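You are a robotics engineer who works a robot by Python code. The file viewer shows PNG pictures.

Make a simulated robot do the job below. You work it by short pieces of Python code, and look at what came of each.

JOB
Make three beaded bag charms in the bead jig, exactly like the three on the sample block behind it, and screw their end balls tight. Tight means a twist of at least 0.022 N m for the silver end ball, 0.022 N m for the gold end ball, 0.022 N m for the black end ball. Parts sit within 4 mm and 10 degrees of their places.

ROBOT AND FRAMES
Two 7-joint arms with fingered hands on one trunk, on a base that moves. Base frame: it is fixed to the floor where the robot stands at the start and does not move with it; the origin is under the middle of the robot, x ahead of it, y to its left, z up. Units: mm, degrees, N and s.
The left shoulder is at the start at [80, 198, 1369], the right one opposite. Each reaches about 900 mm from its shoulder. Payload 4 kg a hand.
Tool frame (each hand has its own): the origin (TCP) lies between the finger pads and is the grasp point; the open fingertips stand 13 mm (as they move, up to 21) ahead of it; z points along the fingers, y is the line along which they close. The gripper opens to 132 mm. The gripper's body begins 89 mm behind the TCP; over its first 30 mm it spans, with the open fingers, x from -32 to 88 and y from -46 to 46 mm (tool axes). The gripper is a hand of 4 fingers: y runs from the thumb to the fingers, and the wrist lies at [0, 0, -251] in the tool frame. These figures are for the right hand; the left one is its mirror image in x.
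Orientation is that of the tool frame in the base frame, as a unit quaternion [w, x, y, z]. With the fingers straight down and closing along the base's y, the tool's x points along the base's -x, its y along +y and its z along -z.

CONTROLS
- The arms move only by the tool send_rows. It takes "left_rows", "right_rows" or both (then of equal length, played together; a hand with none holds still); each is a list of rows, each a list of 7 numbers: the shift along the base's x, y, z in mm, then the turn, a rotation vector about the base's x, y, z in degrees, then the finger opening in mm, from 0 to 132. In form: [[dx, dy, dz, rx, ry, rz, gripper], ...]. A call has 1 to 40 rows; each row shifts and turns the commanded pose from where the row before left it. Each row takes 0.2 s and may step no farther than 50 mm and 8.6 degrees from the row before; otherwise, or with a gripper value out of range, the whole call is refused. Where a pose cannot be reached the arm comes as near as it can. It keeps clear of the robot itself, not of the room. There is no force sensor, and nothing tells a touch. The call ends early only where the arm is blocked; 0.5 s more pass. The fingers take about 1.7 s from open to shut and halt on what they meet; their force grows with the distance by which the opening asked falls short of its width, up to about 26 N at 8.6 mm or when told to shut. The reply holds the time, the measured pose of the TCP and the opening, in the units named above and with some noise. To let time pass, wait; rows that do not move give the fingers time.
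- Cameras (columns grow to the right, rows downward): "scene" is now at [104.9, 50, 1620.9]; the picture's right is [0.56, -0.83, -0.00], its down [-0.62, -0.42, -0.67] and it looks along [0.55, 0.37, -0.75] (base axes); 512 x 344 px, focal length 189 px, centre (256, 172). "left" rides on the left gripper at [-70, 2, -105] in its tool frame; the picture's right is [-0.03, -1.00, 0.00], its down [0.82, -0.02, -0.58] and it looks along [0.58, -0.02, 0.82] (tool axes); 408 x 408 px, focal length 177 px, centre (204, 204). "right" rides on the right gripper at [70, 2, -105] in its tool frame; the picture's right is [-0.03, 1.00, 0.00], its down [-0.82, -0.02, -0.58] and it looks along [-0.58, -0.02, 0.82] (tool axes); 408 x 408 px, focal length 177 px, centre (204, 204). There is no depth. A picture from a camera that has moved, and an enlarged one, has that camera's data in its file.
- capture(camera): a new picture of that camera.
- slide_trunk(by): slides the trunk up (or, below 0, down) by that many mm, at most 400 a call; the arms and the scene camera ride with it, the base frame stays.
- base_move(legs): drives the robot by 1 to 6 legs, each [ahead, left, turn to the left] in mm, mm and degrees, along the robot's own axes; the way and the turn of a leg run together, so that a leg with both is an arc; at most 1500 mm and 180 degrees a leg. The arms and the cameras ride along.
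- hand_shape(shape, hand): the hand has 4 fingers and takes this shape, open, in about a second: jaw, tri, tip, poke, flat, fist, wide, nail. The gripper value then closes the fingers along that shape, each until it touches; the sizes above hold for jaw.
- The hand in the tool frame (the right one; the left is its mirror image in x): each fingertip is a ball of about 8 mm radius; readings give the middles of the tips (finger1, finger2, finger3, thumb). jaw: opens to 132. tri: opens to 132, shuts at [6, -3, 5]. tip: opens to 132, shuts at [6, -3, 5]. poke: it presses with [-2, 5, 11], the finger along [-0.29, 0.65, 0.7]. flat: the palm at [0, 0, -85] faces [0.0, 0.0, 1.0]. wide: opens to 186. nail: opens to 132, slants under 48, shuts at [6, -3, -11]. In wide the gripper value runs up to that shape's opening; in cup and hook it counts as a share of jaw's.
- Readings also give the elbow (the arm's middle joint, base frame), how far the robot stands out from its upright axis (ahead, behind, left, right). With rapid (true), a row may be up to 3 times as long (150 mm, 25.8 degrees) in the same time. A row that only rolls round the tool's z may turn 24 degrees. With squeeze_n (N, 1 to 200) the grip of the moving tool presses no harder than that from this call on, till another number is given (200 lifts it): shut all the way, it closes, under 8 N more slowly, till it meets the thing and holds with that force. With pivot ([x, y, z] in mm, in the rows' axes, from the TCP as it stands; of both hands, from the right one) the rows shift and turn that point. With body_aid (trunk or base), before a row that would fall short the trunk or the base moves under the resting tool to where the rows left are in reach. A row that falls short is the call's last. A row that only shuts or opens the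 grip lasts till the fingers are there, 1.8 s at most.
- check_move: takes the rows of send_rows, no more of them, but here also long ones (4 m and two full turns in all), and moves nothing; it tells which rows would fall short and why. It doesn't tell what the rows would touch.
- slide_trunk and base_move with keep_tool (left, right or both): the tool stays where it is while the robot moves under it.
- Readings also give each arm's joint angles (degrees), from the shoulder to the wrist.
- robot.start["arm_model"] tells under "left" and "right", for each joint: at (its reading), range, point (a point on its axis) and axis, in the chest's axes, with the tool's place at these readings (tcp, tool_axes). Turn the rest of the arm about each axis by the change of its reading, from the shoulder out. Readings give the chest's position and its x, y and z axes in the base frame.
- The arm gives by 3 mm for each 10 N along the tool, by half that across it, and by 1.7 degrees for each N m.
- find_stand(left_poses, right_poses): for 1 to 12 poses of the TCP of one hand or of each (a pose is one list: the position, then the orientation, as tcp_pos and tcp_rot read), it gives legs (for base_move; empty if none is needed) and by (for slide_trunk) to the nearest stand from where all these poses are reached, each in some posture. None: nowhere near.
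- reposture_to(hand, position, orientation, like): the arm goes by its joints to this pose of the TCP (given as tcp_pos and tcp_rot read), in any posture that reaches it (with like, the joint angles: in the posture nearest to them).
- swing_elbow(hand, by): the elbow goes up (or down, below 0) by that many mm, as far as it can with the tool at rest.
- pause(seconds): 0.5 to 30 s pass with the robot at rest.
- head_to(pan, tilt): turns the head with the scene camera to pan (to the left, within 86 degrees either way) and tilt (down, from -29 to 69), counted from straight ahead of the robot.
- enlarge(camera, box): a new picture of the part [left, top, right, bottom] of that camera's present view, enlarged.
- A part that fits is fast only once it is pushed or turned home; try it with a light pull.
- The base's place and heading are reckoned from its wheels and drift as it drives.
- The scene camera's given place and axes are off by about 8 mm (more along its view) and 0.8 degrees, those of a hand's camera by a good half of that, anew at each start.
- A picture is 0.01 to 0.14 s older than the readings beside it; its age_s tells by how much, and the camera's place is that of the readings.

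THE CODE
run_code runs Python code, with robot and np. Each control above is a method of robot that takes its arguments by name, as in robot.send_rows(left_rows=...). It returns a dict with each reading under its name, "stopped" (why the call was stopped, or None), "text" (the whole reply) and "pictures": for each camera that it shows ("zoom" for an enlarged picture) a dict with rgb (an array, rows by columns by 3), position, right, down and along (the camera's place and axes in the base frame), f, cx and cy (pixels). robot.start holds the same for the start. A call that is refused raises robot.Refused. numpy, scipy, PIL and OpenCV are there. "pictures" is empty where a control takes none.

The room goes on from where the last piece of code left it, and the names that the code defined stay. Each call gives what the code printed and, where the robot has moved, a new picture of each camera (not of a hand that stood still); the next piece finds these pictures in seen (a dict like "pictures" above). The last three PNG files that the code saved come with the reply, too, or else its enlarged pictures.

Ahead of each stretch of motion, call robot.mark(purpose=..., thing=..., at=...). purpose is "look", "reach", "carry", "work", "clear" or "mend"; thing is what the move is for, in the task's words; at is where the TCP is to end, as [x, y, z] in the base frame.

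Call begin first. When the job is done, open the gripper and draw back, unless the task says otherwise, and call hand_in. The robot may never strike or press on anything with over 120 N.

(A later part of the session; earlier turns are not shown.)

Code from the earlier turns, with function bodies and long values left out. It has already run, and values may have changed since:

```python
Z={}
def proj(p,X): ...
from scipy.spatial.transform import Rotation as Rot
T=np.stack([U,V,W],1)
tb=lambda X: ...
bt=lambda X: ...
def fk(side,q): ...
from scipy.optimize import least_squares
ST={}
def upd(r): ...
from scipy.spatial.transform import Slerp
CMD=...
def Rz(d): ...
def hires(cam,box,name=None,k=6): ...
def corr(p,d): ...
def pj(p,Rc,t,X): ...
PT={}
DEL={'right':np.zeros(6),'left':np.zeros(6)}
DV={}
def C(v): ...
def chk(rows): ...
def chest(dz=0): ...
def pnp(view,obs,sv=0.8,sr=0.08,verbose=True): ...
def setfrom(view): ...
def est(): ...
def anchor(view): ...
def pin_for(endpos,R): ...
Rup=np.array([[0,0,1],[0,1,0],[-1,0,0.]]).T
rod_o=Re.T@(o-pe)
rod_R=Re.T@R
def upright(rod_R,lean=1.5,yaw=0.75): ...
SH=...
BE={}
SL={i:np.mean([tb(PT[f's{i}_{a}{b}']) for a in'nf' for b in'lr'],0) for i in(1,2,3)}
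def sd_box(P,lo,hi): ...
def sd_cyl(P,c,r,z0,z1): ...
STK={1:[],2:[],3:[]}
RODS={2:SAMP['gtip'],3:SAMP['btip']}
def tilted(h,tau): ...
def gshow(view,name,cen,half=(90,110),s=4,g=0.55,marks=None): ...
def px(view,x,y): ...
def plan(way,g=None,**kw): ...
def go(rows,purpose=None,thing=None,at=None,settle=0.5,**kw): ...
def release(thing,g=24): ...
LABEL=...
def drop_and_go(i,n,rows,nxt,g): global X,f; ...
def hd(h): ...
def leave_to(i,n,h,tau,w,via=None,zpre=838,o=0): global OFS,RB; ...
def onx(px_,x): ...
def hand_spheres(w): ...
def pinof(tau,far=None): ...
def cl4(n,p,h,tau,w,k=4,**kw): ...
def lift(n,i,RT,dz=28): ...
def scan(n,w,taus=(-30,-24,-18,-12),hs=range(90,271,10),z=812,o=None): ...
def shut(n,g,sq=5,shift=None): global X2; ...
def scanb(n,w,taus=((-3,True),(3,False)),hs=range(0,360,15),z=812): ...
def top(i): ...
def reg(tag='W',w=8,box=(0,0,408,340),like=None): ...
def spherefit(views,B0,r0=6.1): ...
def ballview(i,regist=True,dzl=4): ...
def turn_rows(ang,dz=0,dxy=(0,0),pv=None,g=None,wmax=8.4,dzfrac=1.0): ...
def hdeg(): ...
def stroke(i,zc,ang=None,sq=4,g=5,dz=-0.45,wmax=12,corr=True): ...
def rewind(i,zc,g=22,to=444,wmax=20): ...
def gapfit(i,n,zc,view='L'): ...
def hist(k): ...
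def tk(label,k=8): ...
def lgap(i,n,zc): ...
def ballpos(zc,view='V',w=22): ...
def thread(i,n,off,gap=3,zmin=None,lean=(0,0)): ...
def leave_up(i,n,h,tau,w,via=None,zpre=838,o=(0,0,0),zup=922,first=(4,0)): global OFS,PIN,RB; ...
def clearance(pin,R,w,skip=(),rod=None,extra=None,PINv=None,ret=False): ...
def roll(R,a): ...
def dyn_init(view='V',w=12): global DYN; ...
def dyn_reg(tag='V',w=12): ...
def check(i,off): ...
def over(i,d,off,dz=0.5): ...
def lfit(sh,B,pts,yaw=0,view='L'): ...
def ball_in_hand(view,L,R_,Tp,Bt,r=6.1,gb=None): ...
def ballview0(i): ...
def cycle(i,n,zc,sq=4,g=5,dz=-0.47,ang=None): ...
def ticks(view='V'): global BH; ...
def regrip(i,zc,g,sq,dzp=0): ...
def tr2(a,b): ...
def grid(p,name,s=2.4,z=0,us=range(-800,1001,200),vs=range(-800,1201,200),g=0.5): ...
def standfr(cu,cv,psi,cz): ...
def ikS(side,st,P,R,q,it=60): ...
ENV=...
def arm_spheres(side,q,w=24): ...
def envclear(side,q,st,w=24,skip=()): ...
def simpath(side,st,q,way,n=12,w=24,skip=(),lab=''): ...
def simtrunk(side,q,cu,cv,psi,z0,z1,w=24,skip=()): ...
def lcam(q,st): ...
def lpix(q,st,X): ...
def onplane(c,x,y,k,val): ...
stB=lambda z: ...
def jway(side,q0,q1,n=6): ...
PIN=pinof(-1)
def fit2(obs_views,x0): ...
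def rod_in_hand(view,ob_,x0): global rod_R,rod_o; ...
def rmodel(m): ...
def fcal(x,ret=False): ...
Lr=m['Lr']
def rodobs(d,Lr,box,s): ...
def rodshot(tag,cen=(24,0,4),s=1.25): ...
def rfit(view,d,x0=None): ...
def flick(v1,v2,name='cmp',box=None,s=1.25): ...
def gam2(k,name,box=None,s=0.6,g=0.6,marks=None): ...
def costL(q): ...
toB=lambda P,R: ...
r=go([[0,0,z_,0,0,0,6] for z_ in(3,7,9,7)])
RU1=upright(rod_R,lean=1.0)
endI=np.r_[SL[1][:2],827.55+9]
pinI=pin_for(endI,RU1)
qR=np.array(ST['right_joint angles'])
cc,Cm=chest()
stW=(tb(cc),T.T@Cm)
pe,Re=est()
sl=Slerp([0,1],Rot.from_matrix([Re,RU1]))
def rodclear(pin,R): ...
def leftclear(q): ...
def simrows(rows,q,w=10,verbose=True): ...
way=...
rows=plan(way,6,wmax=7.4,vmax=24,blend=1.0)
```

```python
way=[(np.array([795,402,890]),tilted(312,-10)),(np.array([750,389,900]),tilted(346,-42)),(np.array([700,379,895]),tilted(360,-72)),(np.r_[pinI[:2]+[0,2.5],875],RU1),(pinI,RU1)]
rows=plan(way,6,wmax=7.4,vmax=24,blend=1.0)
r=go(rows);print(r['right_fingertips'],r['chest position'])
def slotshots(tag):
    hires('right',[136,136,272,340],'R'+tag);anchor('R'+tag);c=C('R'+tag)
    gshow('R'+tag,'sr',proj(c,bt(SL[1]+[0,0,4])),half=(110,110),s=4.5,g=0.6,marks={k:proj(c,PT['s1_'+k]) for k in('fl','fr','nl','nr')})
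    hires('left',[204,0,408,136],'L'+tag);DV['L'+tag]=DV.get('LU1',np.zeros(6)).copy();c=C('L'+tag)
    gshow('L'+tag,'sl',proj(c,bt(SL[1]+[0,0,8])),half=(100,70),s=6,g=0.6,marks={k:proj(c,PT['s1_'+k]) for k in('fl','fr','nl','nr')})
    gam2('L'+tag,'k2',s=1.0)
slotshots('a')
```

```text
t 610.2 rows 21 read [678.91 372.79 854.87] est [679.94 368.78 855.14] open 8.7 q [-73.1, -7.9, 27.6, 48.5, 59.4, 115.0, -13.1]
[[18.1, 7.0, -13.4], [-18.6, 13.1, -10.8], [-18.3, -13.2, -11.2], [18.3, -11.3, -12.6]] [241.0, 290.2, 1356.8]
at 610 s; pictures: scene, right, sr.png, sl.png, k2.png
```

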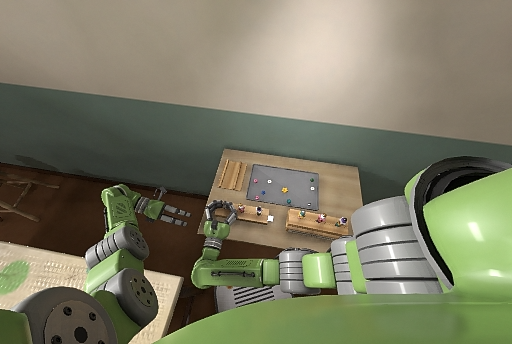

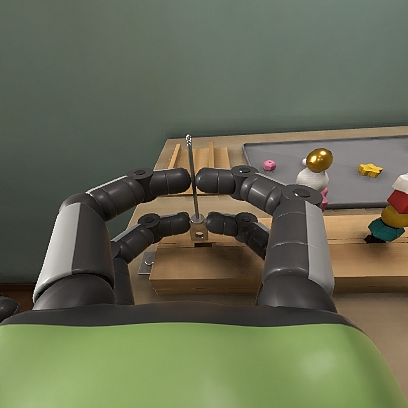

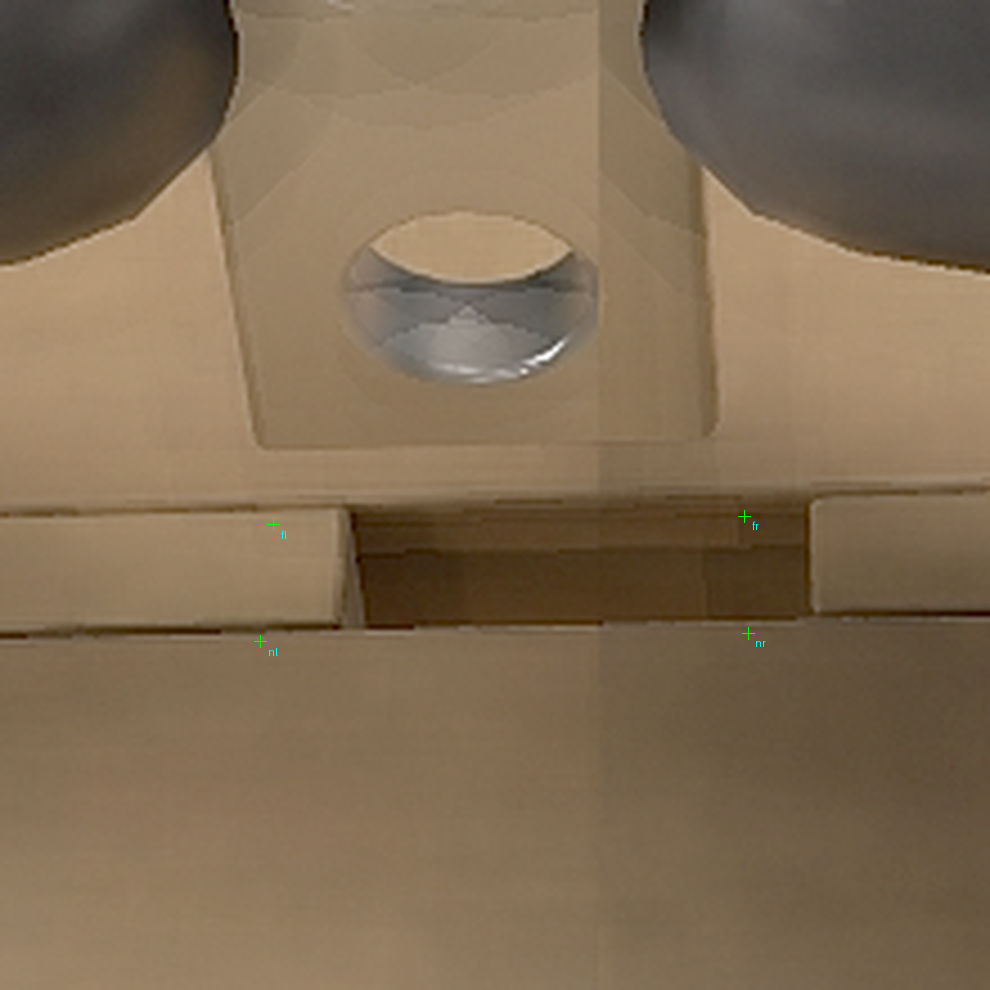

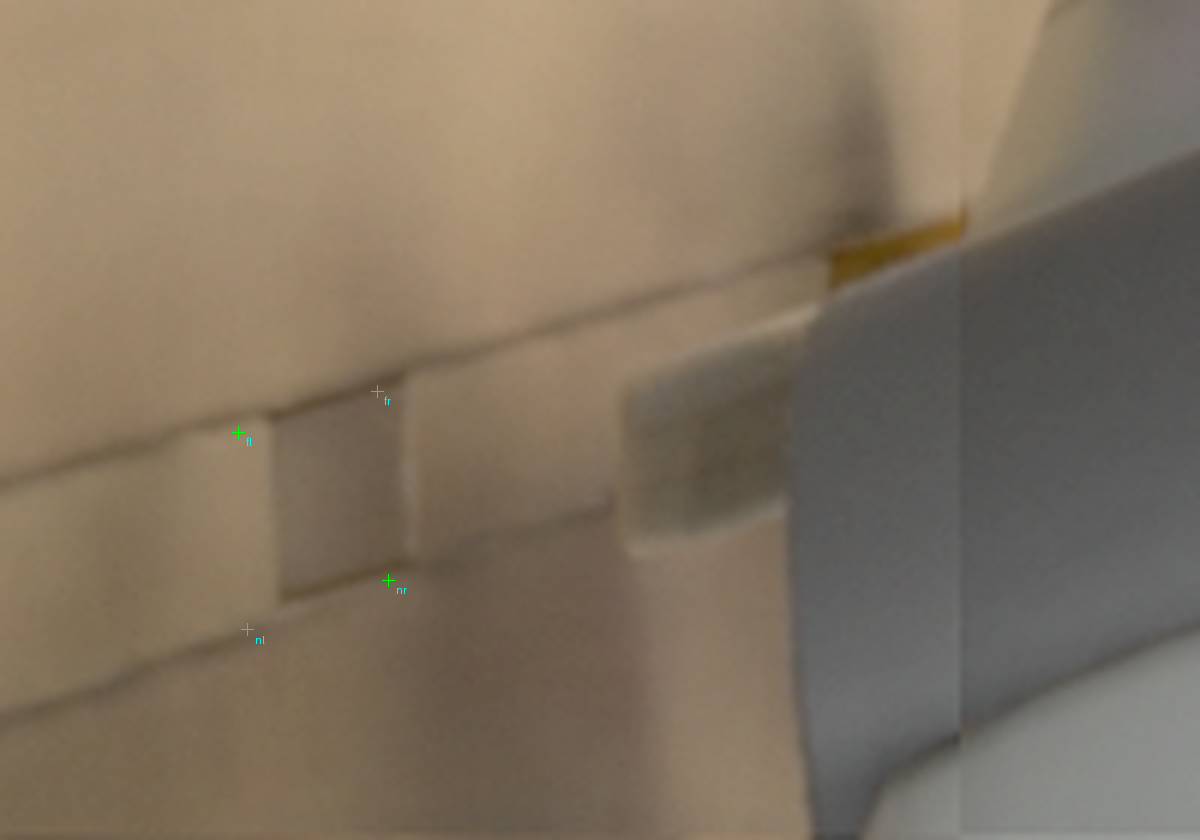

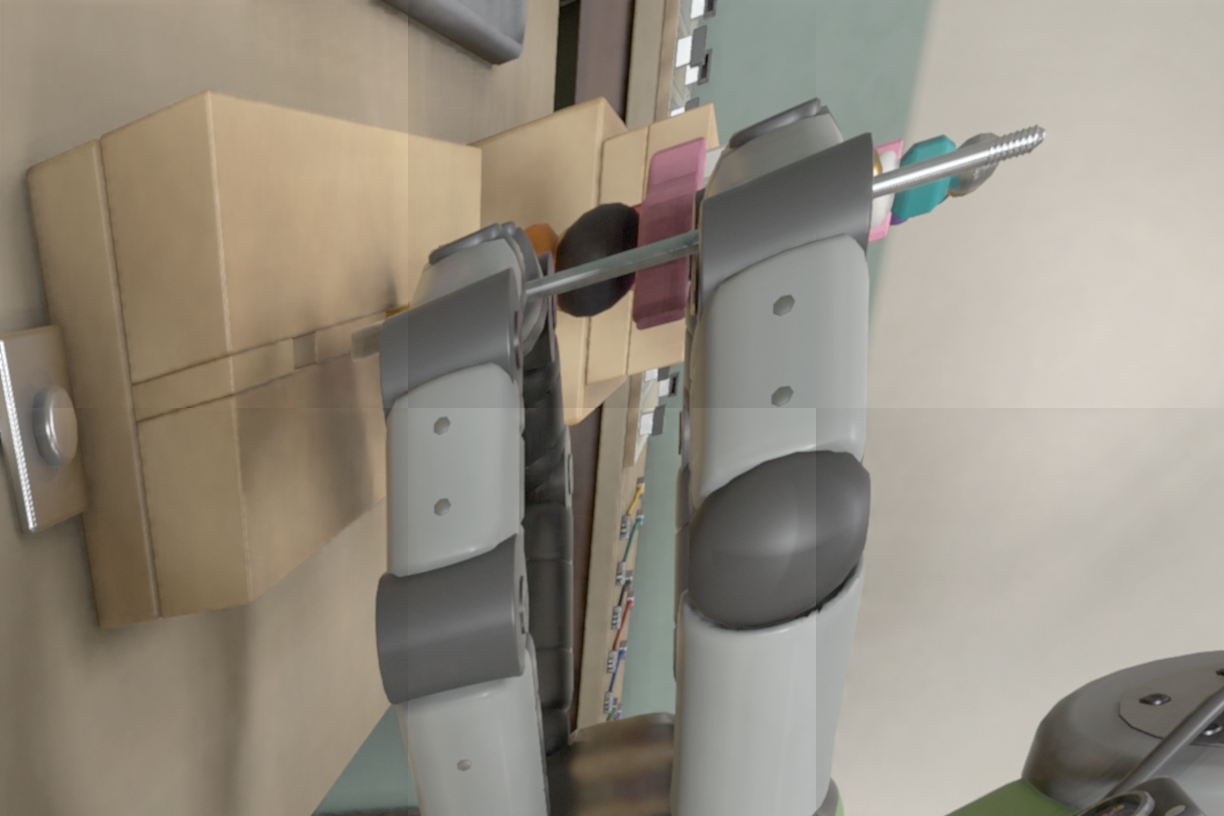

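```python
def slotfit(tag,sR,hR,sL,hL,tipL=None,tipR=None,extraL=None):
    global rod_o,rod_R
    vr,vl='R'+tag,'L'+tag
    pnp(vr,{'s1_'+k:px(vr,*v) for k,v in sR.items()},sv=2,sr=0.1)
    oL={'s1_'+k:px(vl,*v) for k,v in sL.items()};oL.update(extraL or EXL);pnp(vl,oL,sv=2,sr=0.1)
    d0=DV[vl].copy();p_=Z[vl];ks=list(sL);Xs=np.array([PT['s1_'+k] for k in ks]);uv=np.array([px(vl,*sL[k]) for k in ks])
    DV[vl]=d0+least_squares(lambda d:np.r_[(pj(p_,*corr(p_,DEL['left']+d0+d),Xs)-uv).ravel()*3,d/([0.5]*3+[0.03]*3)],np.zeros(6)).x
    pe,Re=setfrom(vr);cr,cl=C(vr),C(vl)
    ob=[(cr,(0,6.9,2),px(vr,*hR['l'])),(cr,(0,-6.9,2),px(vr,*hR['r'])),(cl,(0,7,-2),px(vl,*hL['f'])),(cl,(0,7,2),px(vl,*hL['n']))]
    if tipL is not None: ob.append((cl,(Lr,0,0),np.array(tipL,float)))
    if tipR is not None: ob.append((cr,(Lr,0,0),np.array(tipR,float)))
    Rw=Re@rod_R
    f=lambda x:np.concatenate([proj(c,bt(x[:3]+Rot.from_rotvec(np.radians(x[3:])).as_matrix()@Rw@np.array(X,float)))-uv for c,X,uv in ob]+[x[3:]/[10 if tipR else 0.3,10 if tipL else 0.3,3]])
    s=least_squares(f,np.r_[SL[1],0,0,0]);Rw=Rot.from_rotvec(np.radians(s.x[3:])).as_matrix()@Rw
    rod_o=Re.T@(s.x[:3]-pe);rod_R=Re.T@Rw
    print('offset',s.x[:3]-SL[1],'lean',np.degrees(Rw[:2,0]),'yaw %.2f'%np.degrees(np.arctan2(-Rw[0,1],Rw[1,1])),'res',s.fun,'\npinch',pe,rod_o);return s.x[:3]-SL[1],Rw
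EXL=dict(jig_fl=(209,92),jig_nl=(249,603),jig_fr=(481,149))
print(SL[1])
d,Rw=slotfit('a',dict(fl=(345,508),fr=(813,497),nl=(340,629),nr=(815,617)),dict(l=(258,448),r=(718,436)),dict(fl=(272,415),fr=(406,373),nl=(281,601),nr=(415,563)),dict(f=(620,388),n=(628,558)),tipL=(1046,133))
DV['LU1']=DV['La'].copy()
```

```text
[679.33 368.68 827.58]
pnp Ra [ 0.57 -0.95 -0.5   0.    0.01  0.  ] rms 0.58 max 1.0
pnp La [-0.02 -2.02  1.98 -0.16 -0.02 -0.02] rms 1.31 max 3.3
offset [-1.15  2.12 10.02] lean [0.98 0.11] yaw 2.15 res [-0.3   1.83 -0.45 -0.1   1.2  -1.98  1.36  0.6  -1.15 -0.29 -1.04 -0.03  0.49] 
pinch [678.66 370.8  856.28] [-18.63   0.79   1.36]
at 610 s; pictures: none, as the robot has not moved
```

```python
pe,Re=est();rod_R=Re.T@Rz(0.75-2.15)@Rw
r=go(plan([(pe+[1.15,-2.12,-7.8],Re)],6,n=3));slotshots('b')
```

```text
t 611.8 rows 3 read [679.73 370.28 849.56] est [679.81 368.68 848.48] open 8.7 q [-73.0, -7.1, 26.4, 47.4, 59.6, 114.6, -11.5]
at 612 s; pictures: scene, right, sr.png, sl.png, k2.png
```

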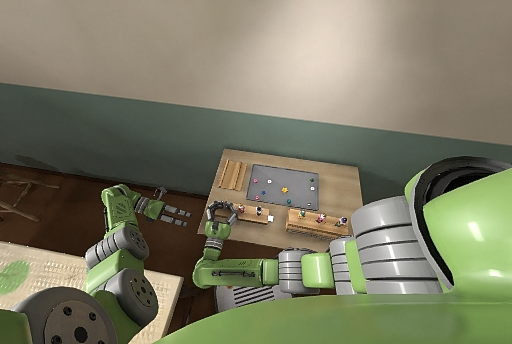

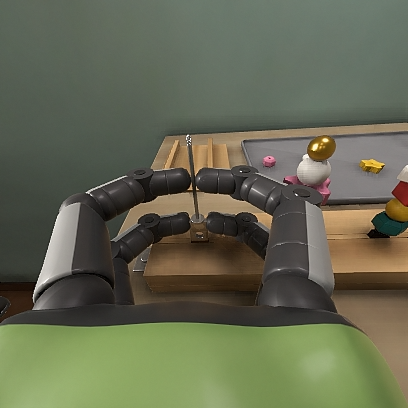

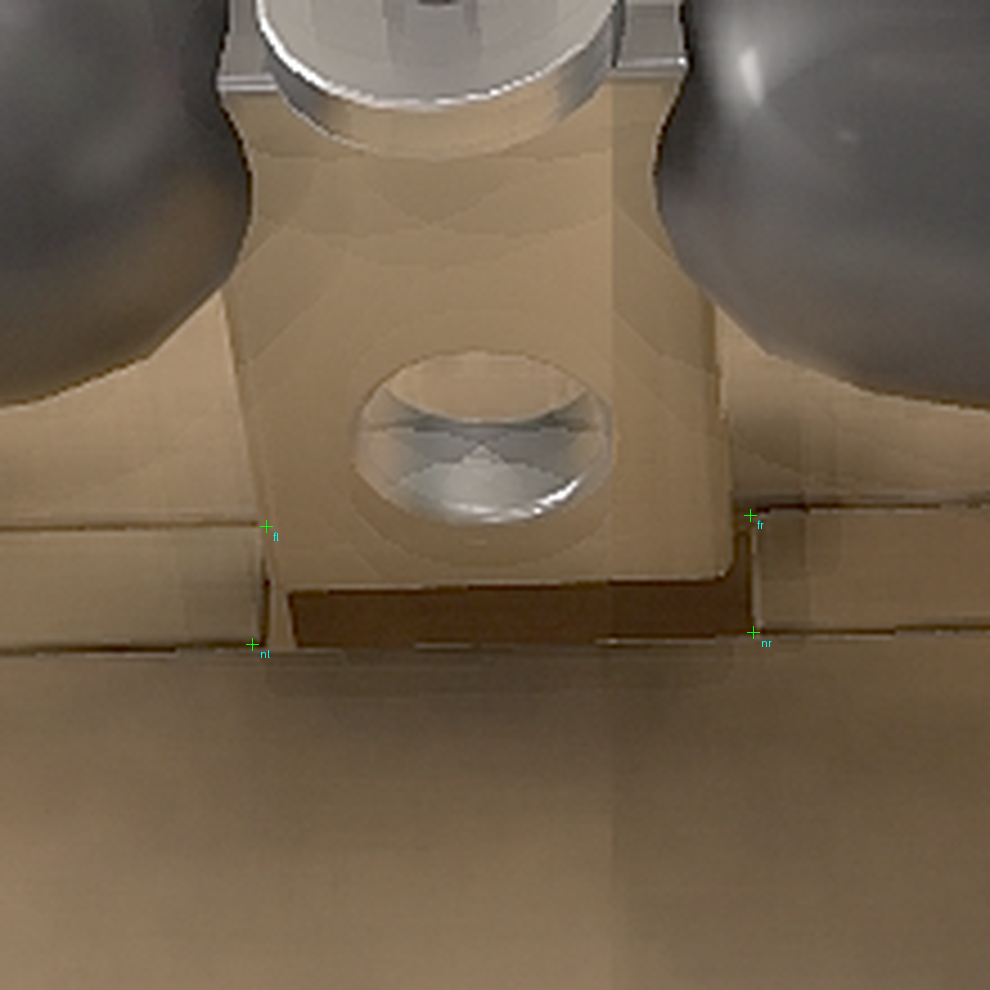

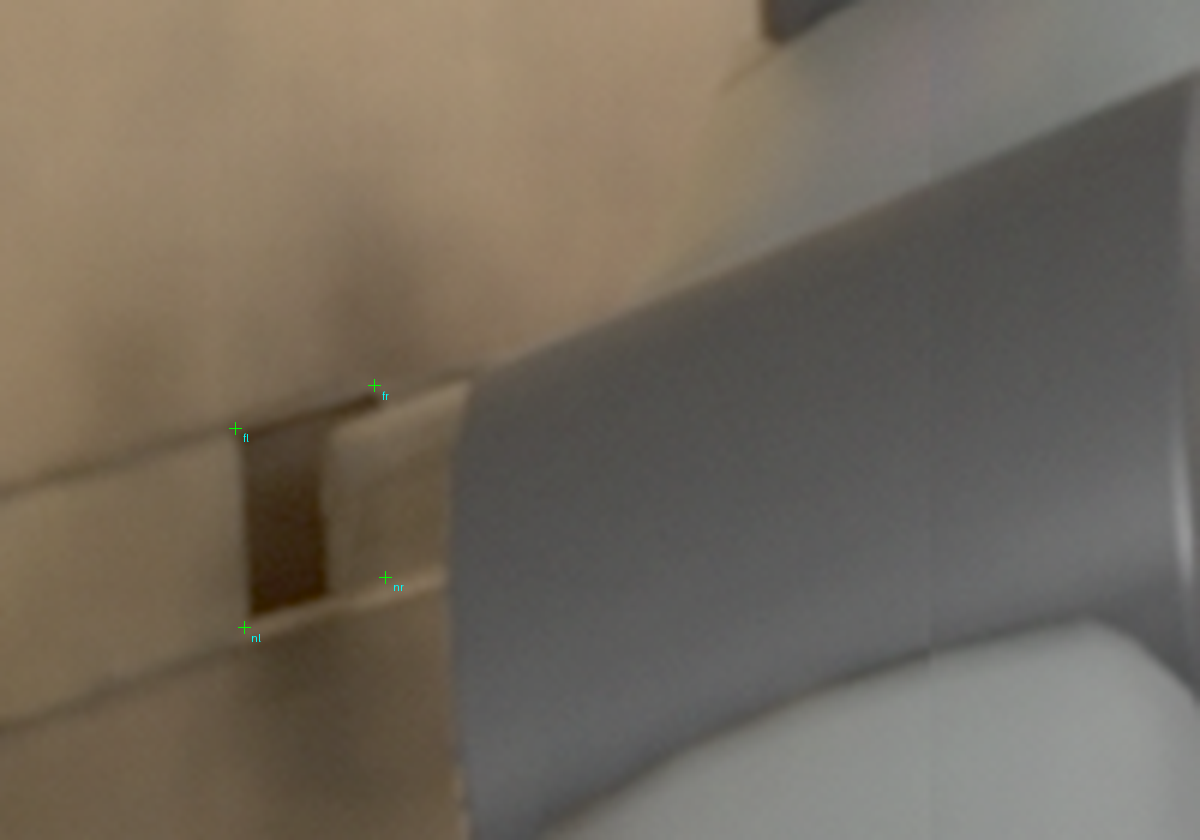

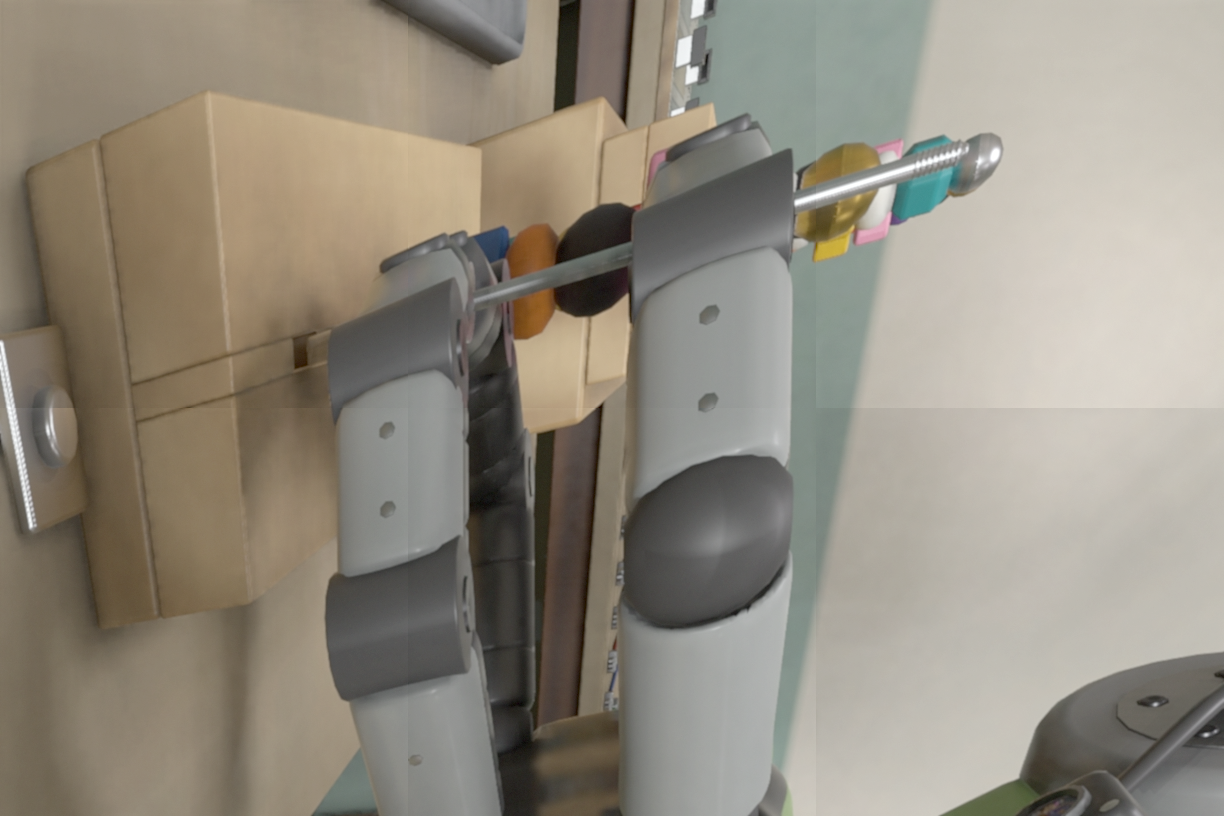

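```python
rod_R0=rod_R.copy()
d,Rw=slotfit('b',dict(fr=(753,510),nl=(262,648),nr=(758,634)),dict(l=(272,592),r=(731,578)),dict(fl=(241,433),nl=(250,619)),dict(f=(322,437),n=(330,606)),tipL=(969,149));rod_R=rod_R0
```

```text
pnp Rb [ 1.05 -1.24 -0.94  0.    0.01  0.01] rms 0.68 max 1.2
pnp Lb [-0.14 -2.11  2.06 -0.15 -0.01 -0.02] rms 1.53 max 3.4
offset [-0.21  0.17  2.36] lean [0.75 0.34] yaw 2.11 res [-0.4   1.75 -0.48 -0.1   1.17 -1.72  1.8   0.27 -1.44 -0.31 -1.03 -0.03  0.47] 
pinch [679.58 368.79 848.82] [-18.82   0.77   1.42]
at 612 s; pictures: none, as the robot has not moved
```

```python
r=go([[*map(float,T@np.array(d_)),0,0,0,6] for d_ in([0.25,-0.1,-1.2],[0,0,-1.5],[0,0,-1.5],[0,0,-1.3])]);print(r['right_fingertips']);slotshots('c')
```

```text
t 613.5 rows 4 read [681.17 369.9  842.37] est [679.83 368.69 843.32] open 8.6 q [-72.9, -6.1, 25.3, 46.3, 59.9, 114.3, -10.2]
[[18.1, 7.0, -13.4], [-18.6, 13.1, -10.8], [-18.3, -13.2, -11.2], [18.3, -11.3, -12.6]]
at 614 s; pictures: scene, right, sr.png, sl.png, k2.png
```

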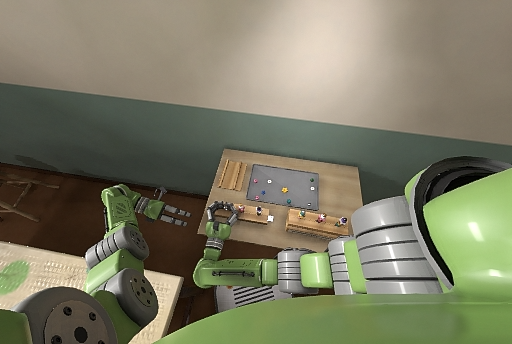

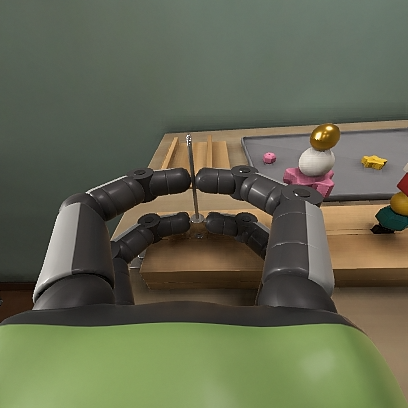

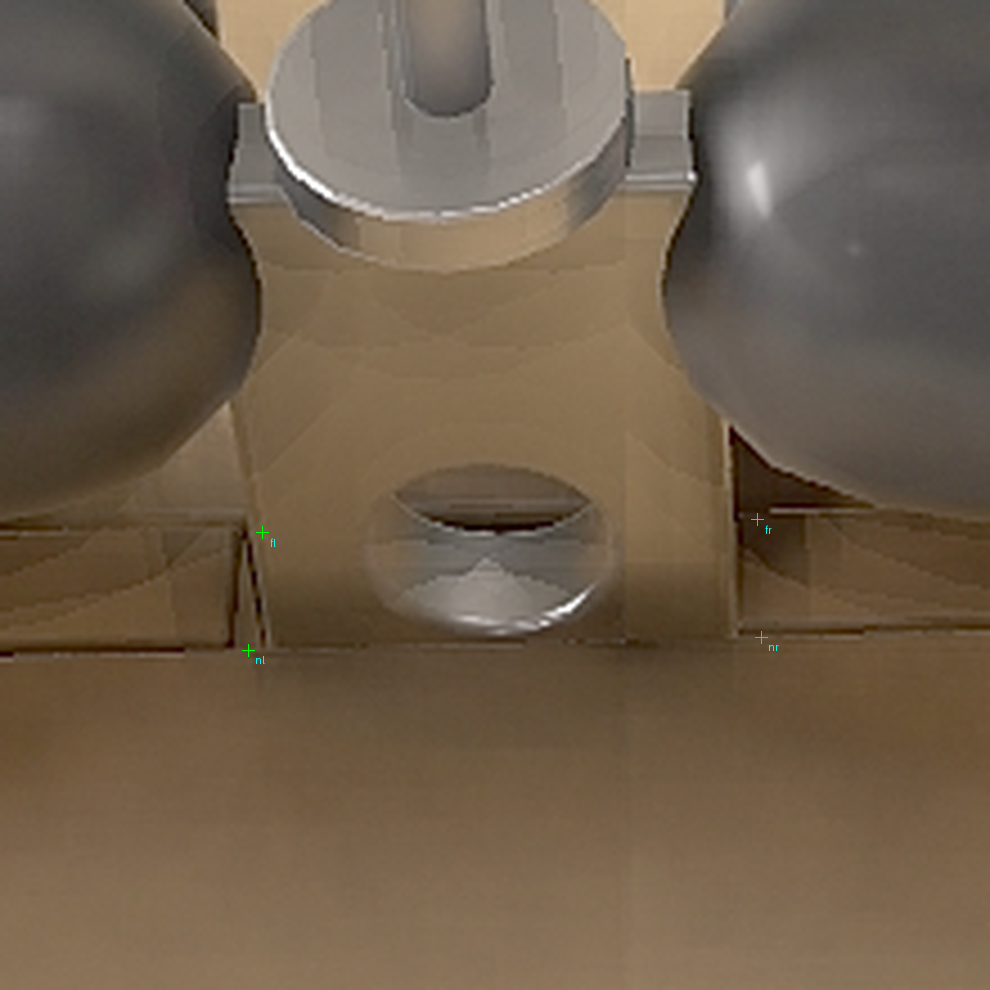

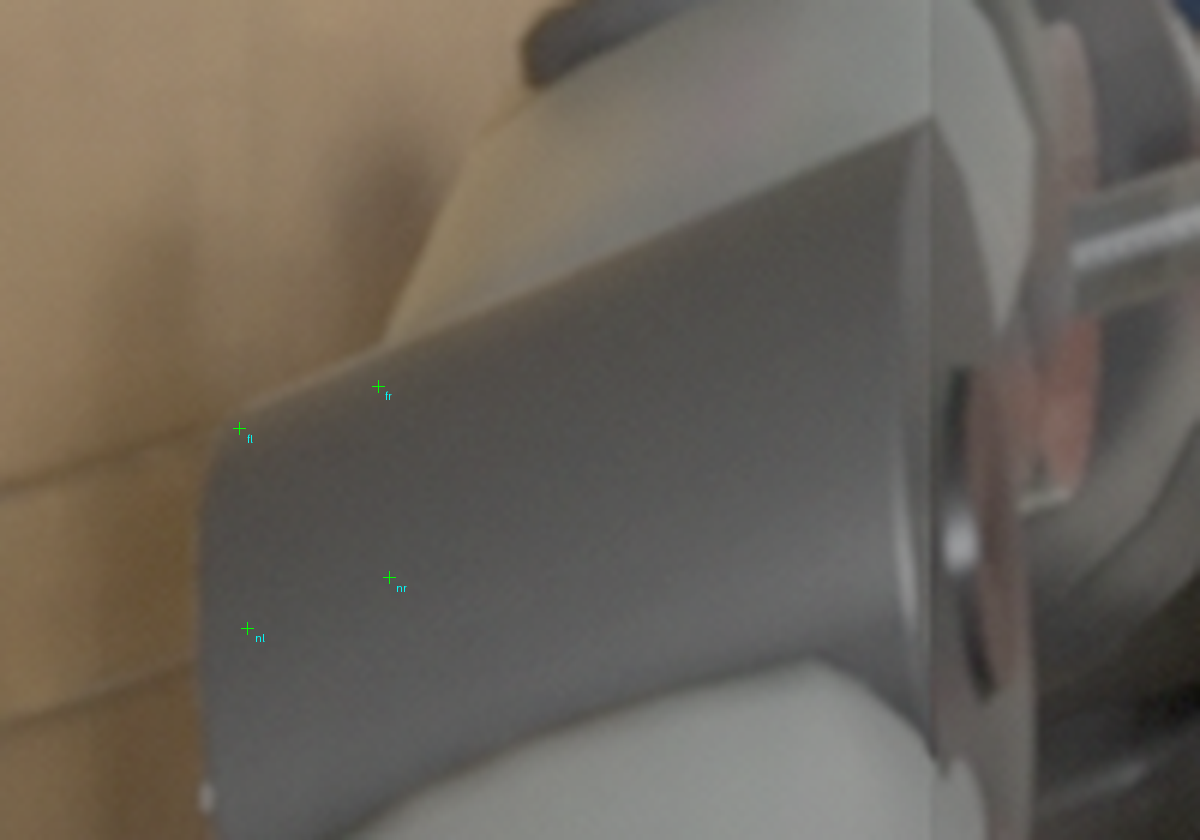

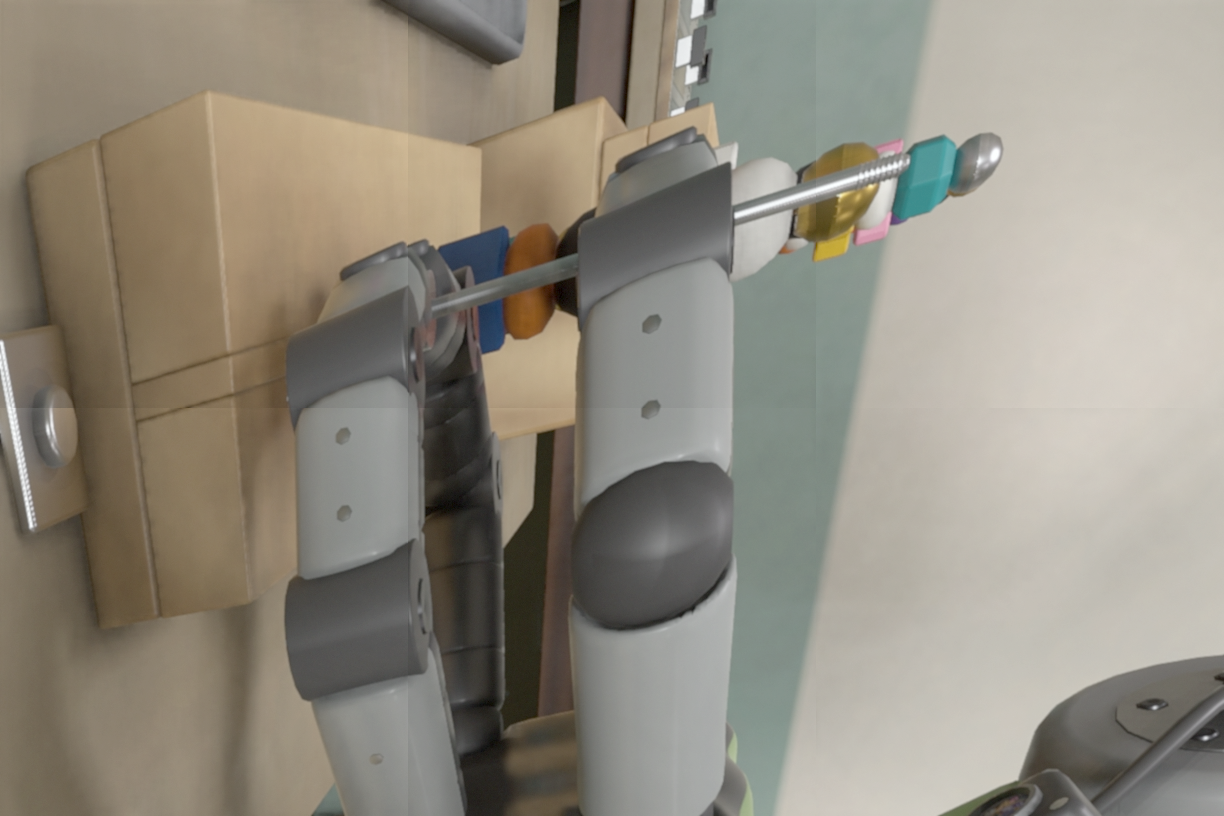

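```python
r=go([[*map(float,T@np.array(d_)),0,0,0,6] for d_ in([0,0.3,-1.4],[0,0.1,-1.4],[0,0,-1.0])],settle=0.5)
release('silver rod',21);r=upd(robot.pause(seconds=0.5));slotshots('d')
gshow('Rd','sr',proj(C('Rd'),bt(SL[1]+[0,0,25])),half=(250,330),s=1.5,g=0.6)
```

```text
t 615.1 rows 3 read [679.76 370.16 839.07] est [679.83 369.09 839.52] open 8.6 q [-72.9, -5.3, 24.6, 45.5, 60.0, 114.1, -9.3]
released 616.1 20.3
at 617 s; pictures: scene, right, sl.png, k2.png, sr.png
```

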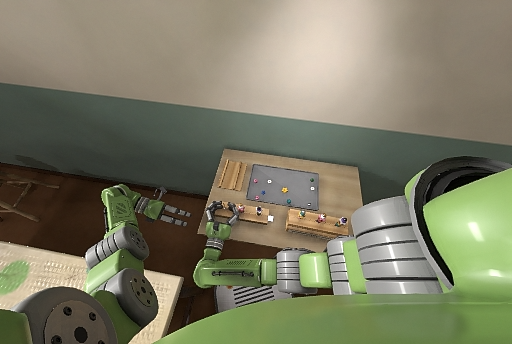

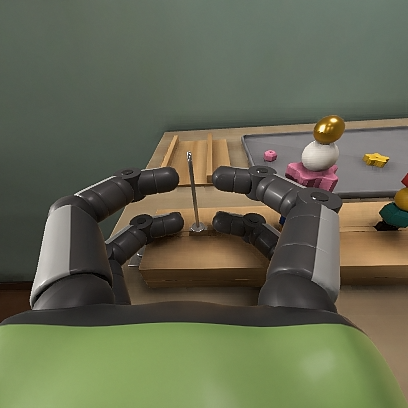

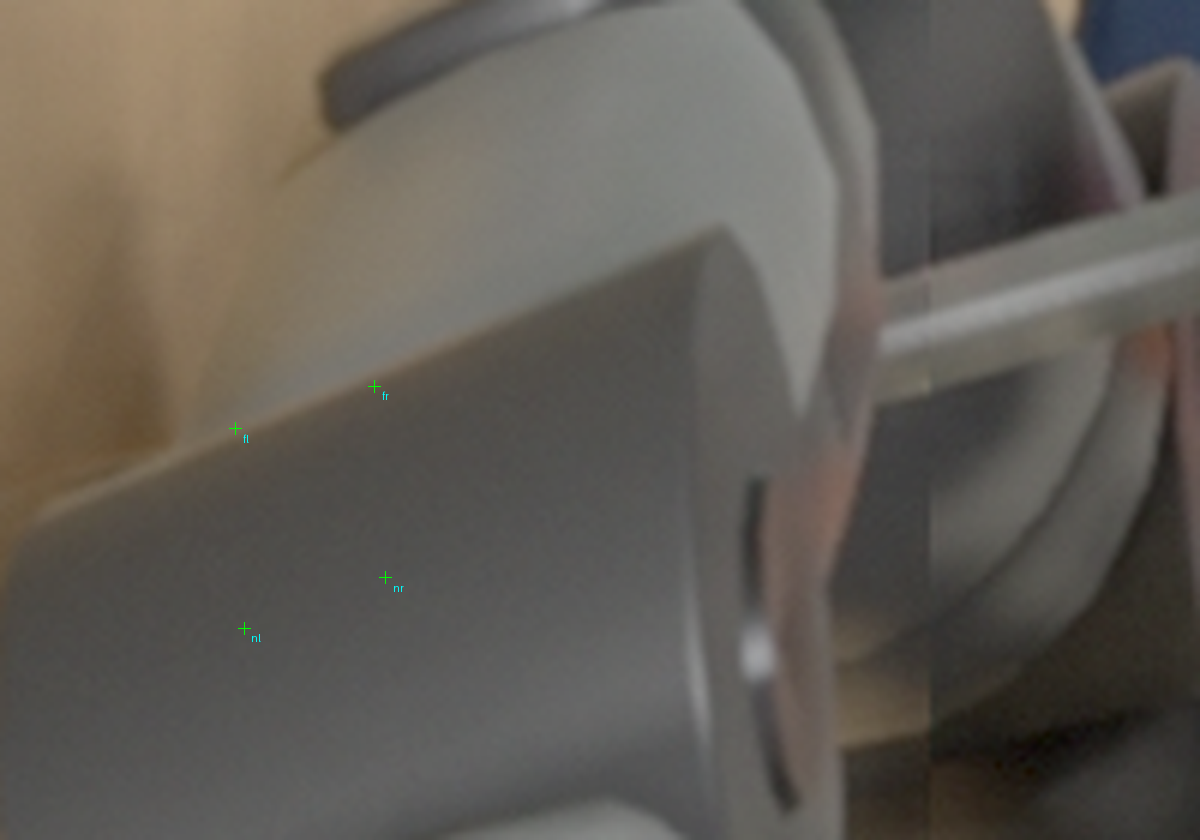

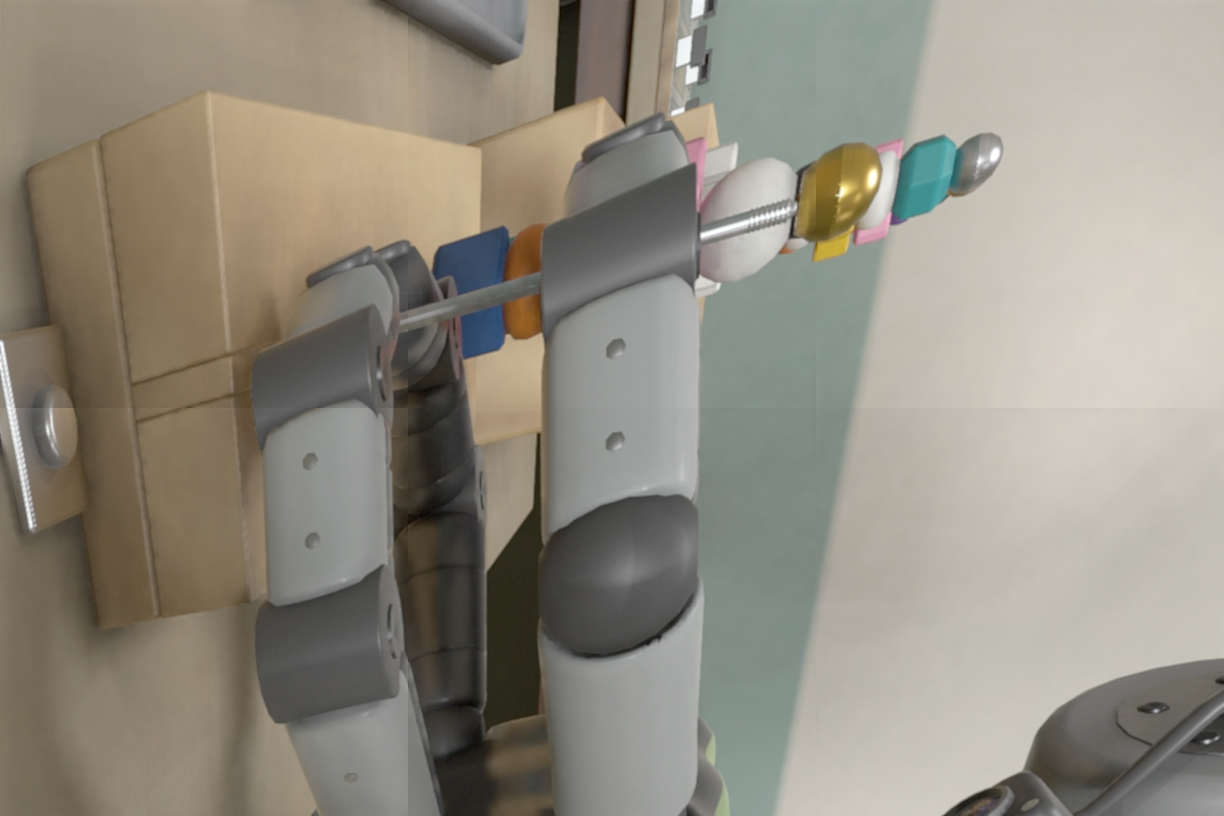

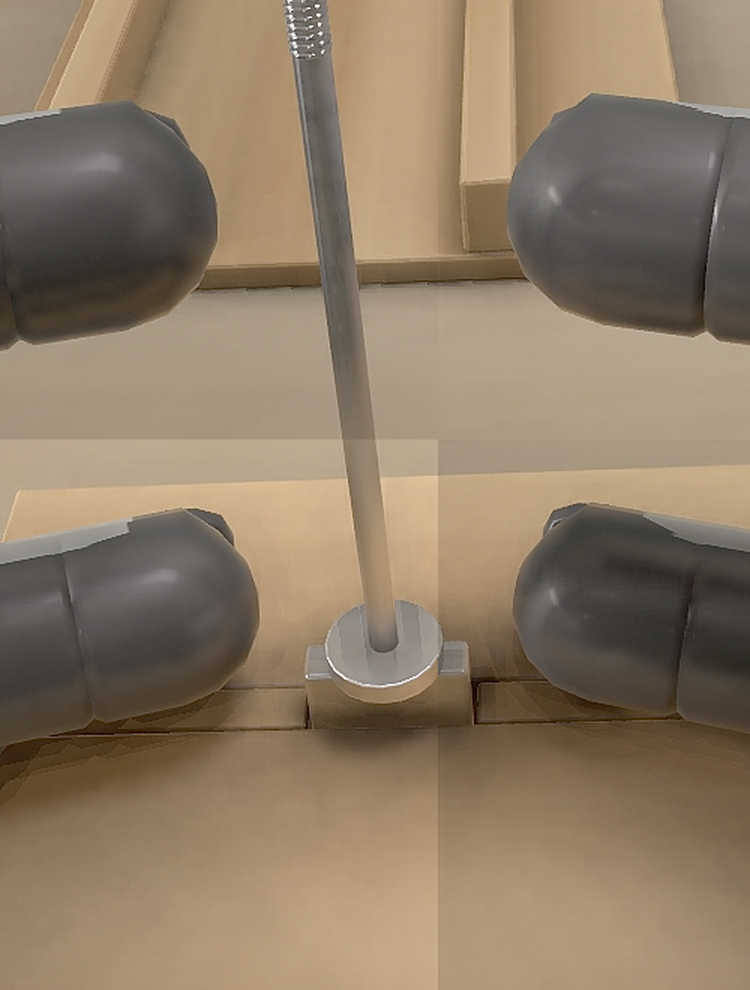

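```python
DV['Ld']=DV['Lb'].copy();print('tip from left',onplane(C('Ld'),801,206,1,369.0),STK,RODS)
RODS[1]=np.array([679.3,369.0,896.0]);STK.setdefault(1,[])
print({n:(np.round(b['p'],1),b['sh'],round(b['yaw'],1)) for n,b in BE.items() if b['on']},LABEL)
def qat(pin,R,PINv,h):
    P=np.array(pin,float)-R@PINv;q0=np.array([-25,0,35,70,135,120,((277-h+180)%360)-180.]);return ikS('right',stW,P,R,q0,it=40)
for tau in(-13,-20):
    print('thread tau',tau,[(h,int(e),int(q[5]),int(q[6]),int(clearance(np.array([679.3,369,846]),tilted(h,tau),24,rod=1,PINv=pinof(tau))[0])) for h in range(60,301,20) for q,e in[qat([679.3,369,915],tilted(h,tau),pinof(tau),h)]])
print('screw',[(h,int(e),int(q[5]),int(q[6])) for h in range(100,461,30) for q,e in[qat([679.3,369,905],tilted(h,5),pinof(5),h)]])
for n,w,z in(('pinkR',25,813),('white2',26,812),('white1',26,812),('teal2',25,812)): scan(n,w,taus=(-22,-14),hs=range(80,281,10),z=z)
```

```text
tip from left [679.33 369.   896.17] {1: [], 2: ['blueC', 'orange', 'blackR', 'pstar', 'whiteR', 'gold'], 3: ['teal1', 'yellow', 'red', 'wstar', 'purple', 'black']} {2: array([678.71, 297.32, 902.1 ]), 3: array([681.5, 228.5, 900.5])}
{'teal2': (array([767.8, 108.5, 810.2]), 'hex', np.float64(22.6)), 'silver': (array([770.7,  20. , 810.1]), 'ball', np.float64(360.0)), 'white1': (array([850. ,   7.5, 808.6]), 'rond', np.float64(360.0)), 'ystar': (array([818.9, 131.7, 808.2]), 'star', np.float64(41.1)), 'green': (array([893.2,  11.9, 811.4]), 'round', np.float64(360.0)), 'white2': (array([849.7, 205.3, 808.6]), 'rond', np.float64(360.0)), 'pinkH': (array([839.8, 268.9, 810.2]), 'hex', np.float64(30.9)), 'blueD': (array([790.3, 225.2, 808.6]), 'rond', np.float64(360.0)), 'pinkR': (array([758. , 247.4, 811.4]), 'round', np.float64(0.0))} {'teal1': 'teal hex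 bead', 'teal2': 'teal hex bead', 'yellow': 'yellow bead', 'red': 'red cube bead', 'wstar': 'white star bead', 'purple': 'purple bead', 'blueC': 'blue cube bead', 'orange': 'orange bead', 'blackR': 'black bead', 'pstar': 'pink star bead', 'whiteR': 'white round bead', 'pinkR': 'pink round bead', 'white1': 'white flat bead', 'white2': 'white flat bead', 'ystar': 'yellow star bead', 'black': 'black end ball', 'gold': 'gold end ball', 'silver': 'silver end ball'}
thread tau -13 [(60, 0, 125, -133, 8), (80, 0, 125, -153, 8), (100, 10, 142, 172, 8), (120, 0, 139, 156, 8), (140, 0, 142, 134, 6), (160, 0, 144, 112, -8), (180, 0, 146, 91, -8), (200, 0, 146, 70, -10), (220, 0, 147, 50, -9), (240, 0, 146, 31, 4), (260, 0, 146, 12, 8), (280, 0, 145, -6, 8), (300, 0, 143, -24, 3)]
thread tau -20 [(60, 0, 116, -128, 8), (80, 0, 118, -150, 8), (100, 25, 133, 172, 8), (120, 0, 135, 158, 8), (140, 0, 142, 133, 2), (160, 0, 146, 109, -12), (180, 0, 148, 87, -6), (200, 0, 148, 67, -9), (220, 0, 148, 48, -5), (240, 0, 148, 30, 5), (260, 0, 148, 11, 8), (280, 0, 147, -6, 8), (300, 0, 145, -23, 4)]
screw [(100, 0, 153, 165), (130, 0, 143, 143), (160, 0, 138, 117), (190, 0, 135, 89), (220, 0, 133, 61), (250, 0, 133, 31), (280, 0, 135, 1), (310, 0, 137, -30), (340, 0, 140, -62), (370, 0, 142, -93), (400, 0, 141, -123), (430, 0, 136, -150), (460, 0, 153, 165)]
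pinkR -22 180:2rim
pinkR -14 
white2 -22 80:11blu 90:15blu 100:15blu 110:13blu 120:13blu 130:12pin 140:11pin 150:11pin 160:12pin 170:15pin 180:10pin 190:8pin 200:9pin 210:11pin 220:14blu 230:17blu 240:12blu 250:9blu 260:8blu 270:10blu 280:14blu
white2 -14 80:10blu 90:14pin 100:11blu 110:9blu 120:8blu 130:8pin 140:7pin 150:7pin 160:8pin 170:13pin 180:10pin 190:8pin 200:8blu 210:9blu 220:10blu 230:14blu 240:11blu 250:9blu 260:9blu 270:11blu 280:16blu
white1 -22 80:0gre 130:1rim 220:1rim 230:3rim 240:6gre 250:0gre
white1 -14 120:1gre 130:2rim 140:0rim 220:1rim 230:3rim 240:6rim 250:1gre
teal2 -22 180:2blo 190:2blo
teal2 -14
at 617 s; pictures: none, as the robot has not moved
```

```python
scan('pinkR',25,taus=(-30,-22,-14),hs=range(0,360,10),z=813)
scan('teal2',25,taus=(-30,-22,-14),hs=range(0,360,10),z=812)
scan('white1',26,taus=(-30,-22,-14),hs=range(0,360,10),z=812)
scanb('silver',20,taus=((-3,True),(-8,True),(3,False),(6,False)))
for sh in('hex','star'):
    p=SH[sh]['pts'];r_=np.linalg.norm(p[:,:2],axis=1);a=np.degrees(np.arctan2(p[:,1],p[:,0]))[r_>r_.max()-0.05];print(sh,r_.max(),sorted(set(np.round(a))))
for tau in(-22,-30):
    for h in(0,170,180,190,350,10): print(tau,h,cl4('pinkR',np.r_[BE['pinkR']['p'][:2],813],h,tau,25,skip=('pinkR',)))
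```

```text
pinkR -30 180:2rim
pinkR -22 180:2rim
pinkR -14 0:0blu
teal2 -30 170:1blo 180:4blo 190:4blo
teal2 -22 180:2blo 190:2blo
teal2 -14 0:1yst 340:3blo 350:2yst
white1 -30 50:1rim 60:3rim 70:5rim 80:1gre 130:1rim 220:1rim 230:3rim 240:4gre 290:0gre 300:6gre 310:3rim 320:1rim
white1 -22 50:1gre 60:3rim 70:6gre 80:0gre 130:1rim 220:1rim 230:3rim 240:6gre 250:0gre 300:5gre 310:3rim 320:1rim
white1 -14 60:0gre 70:5gre 120:1gre 130:2rim 140:0rim 220:1rim 230:3rim 240:6rim 250:1gre 300:4gre 310:1gre
silver -3 True 0:4rim 15:5rim 30:3rim 345:3rim
silver -8 True 0:4rim 15:5rim 30:3rim 330:2rim 345:5rim
silver 3 False 0:0sam
silver 6 False 0:2blo
hex 9.500000000000002 [np.float64(-150.0), np.float64(-90.0), np.float64(-30.0), np.float64(30.0), np.float64(90.0), np.float64(150.0)]
star 13.75 [np.float64(-142.0), np.float64(-71.0), np.float64(0.0), np.float64(71.0), np.float64(142.0)]
-22 0 [(-0.4, 'rod3'), (1.8, 'rim'), (5.1, 'blueD'), (15.1, 'rod2')]
-22 170 [(-0.9, 'rim'), (0.2, 'jig'), (16.0, 'rod3'), (19.0, 'blueD')]
-22 180 [(1.8, 'rim'), (3.5, 'jig'), (11.6, 'rod3'), (14.8, 'blueD')]
-22 190 [(-0.9, 'rim'), (0.2, 'jig'), (9.1, 'rod3'), (10.0, 'blueD')]
-22 350 [(-0.9, 'rim'), (5.2, 'blueD'), (5.2, 'rod3'), (12.0, 'rod2')]
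-22 10 [(-3.9, 'rod3'), (-0.9, 'rim'), (5.9, 'blueD'), (15.9, 'rod2')]
-30 0 [(-7.6, 'rod3'), (0.7, 'rod2'), (1.8, 'rim'), (9.6, 'blueD')]
-30 170 [(-0.9, 'rim'), (3.0, 'jig'), (18.7, 'blueD'), (20.7, 'rod3')]
-30 180 [(1.8, 'rim'), (6.0, 'jig'), (14.1, 'blueD'), (23.9, 'rod3')]
-30 190 [(-0.9, 'rim'), (3.0, 'jig'), (9.2, 'blueD'), (25.5, 'rod3')]
-30 350 [(-10.2, 'rod3'), (-0.9, 'rim'), (-0.2, 'rod2'), (9.8, 'blueD')]
-30 10 [(-14.8, 'rod3'), (-0.9, 'rim'), (5.4, 'rod2'), (10.1, 'blueD')]
at 617 s; pictures: none, as the robot has not moved
```

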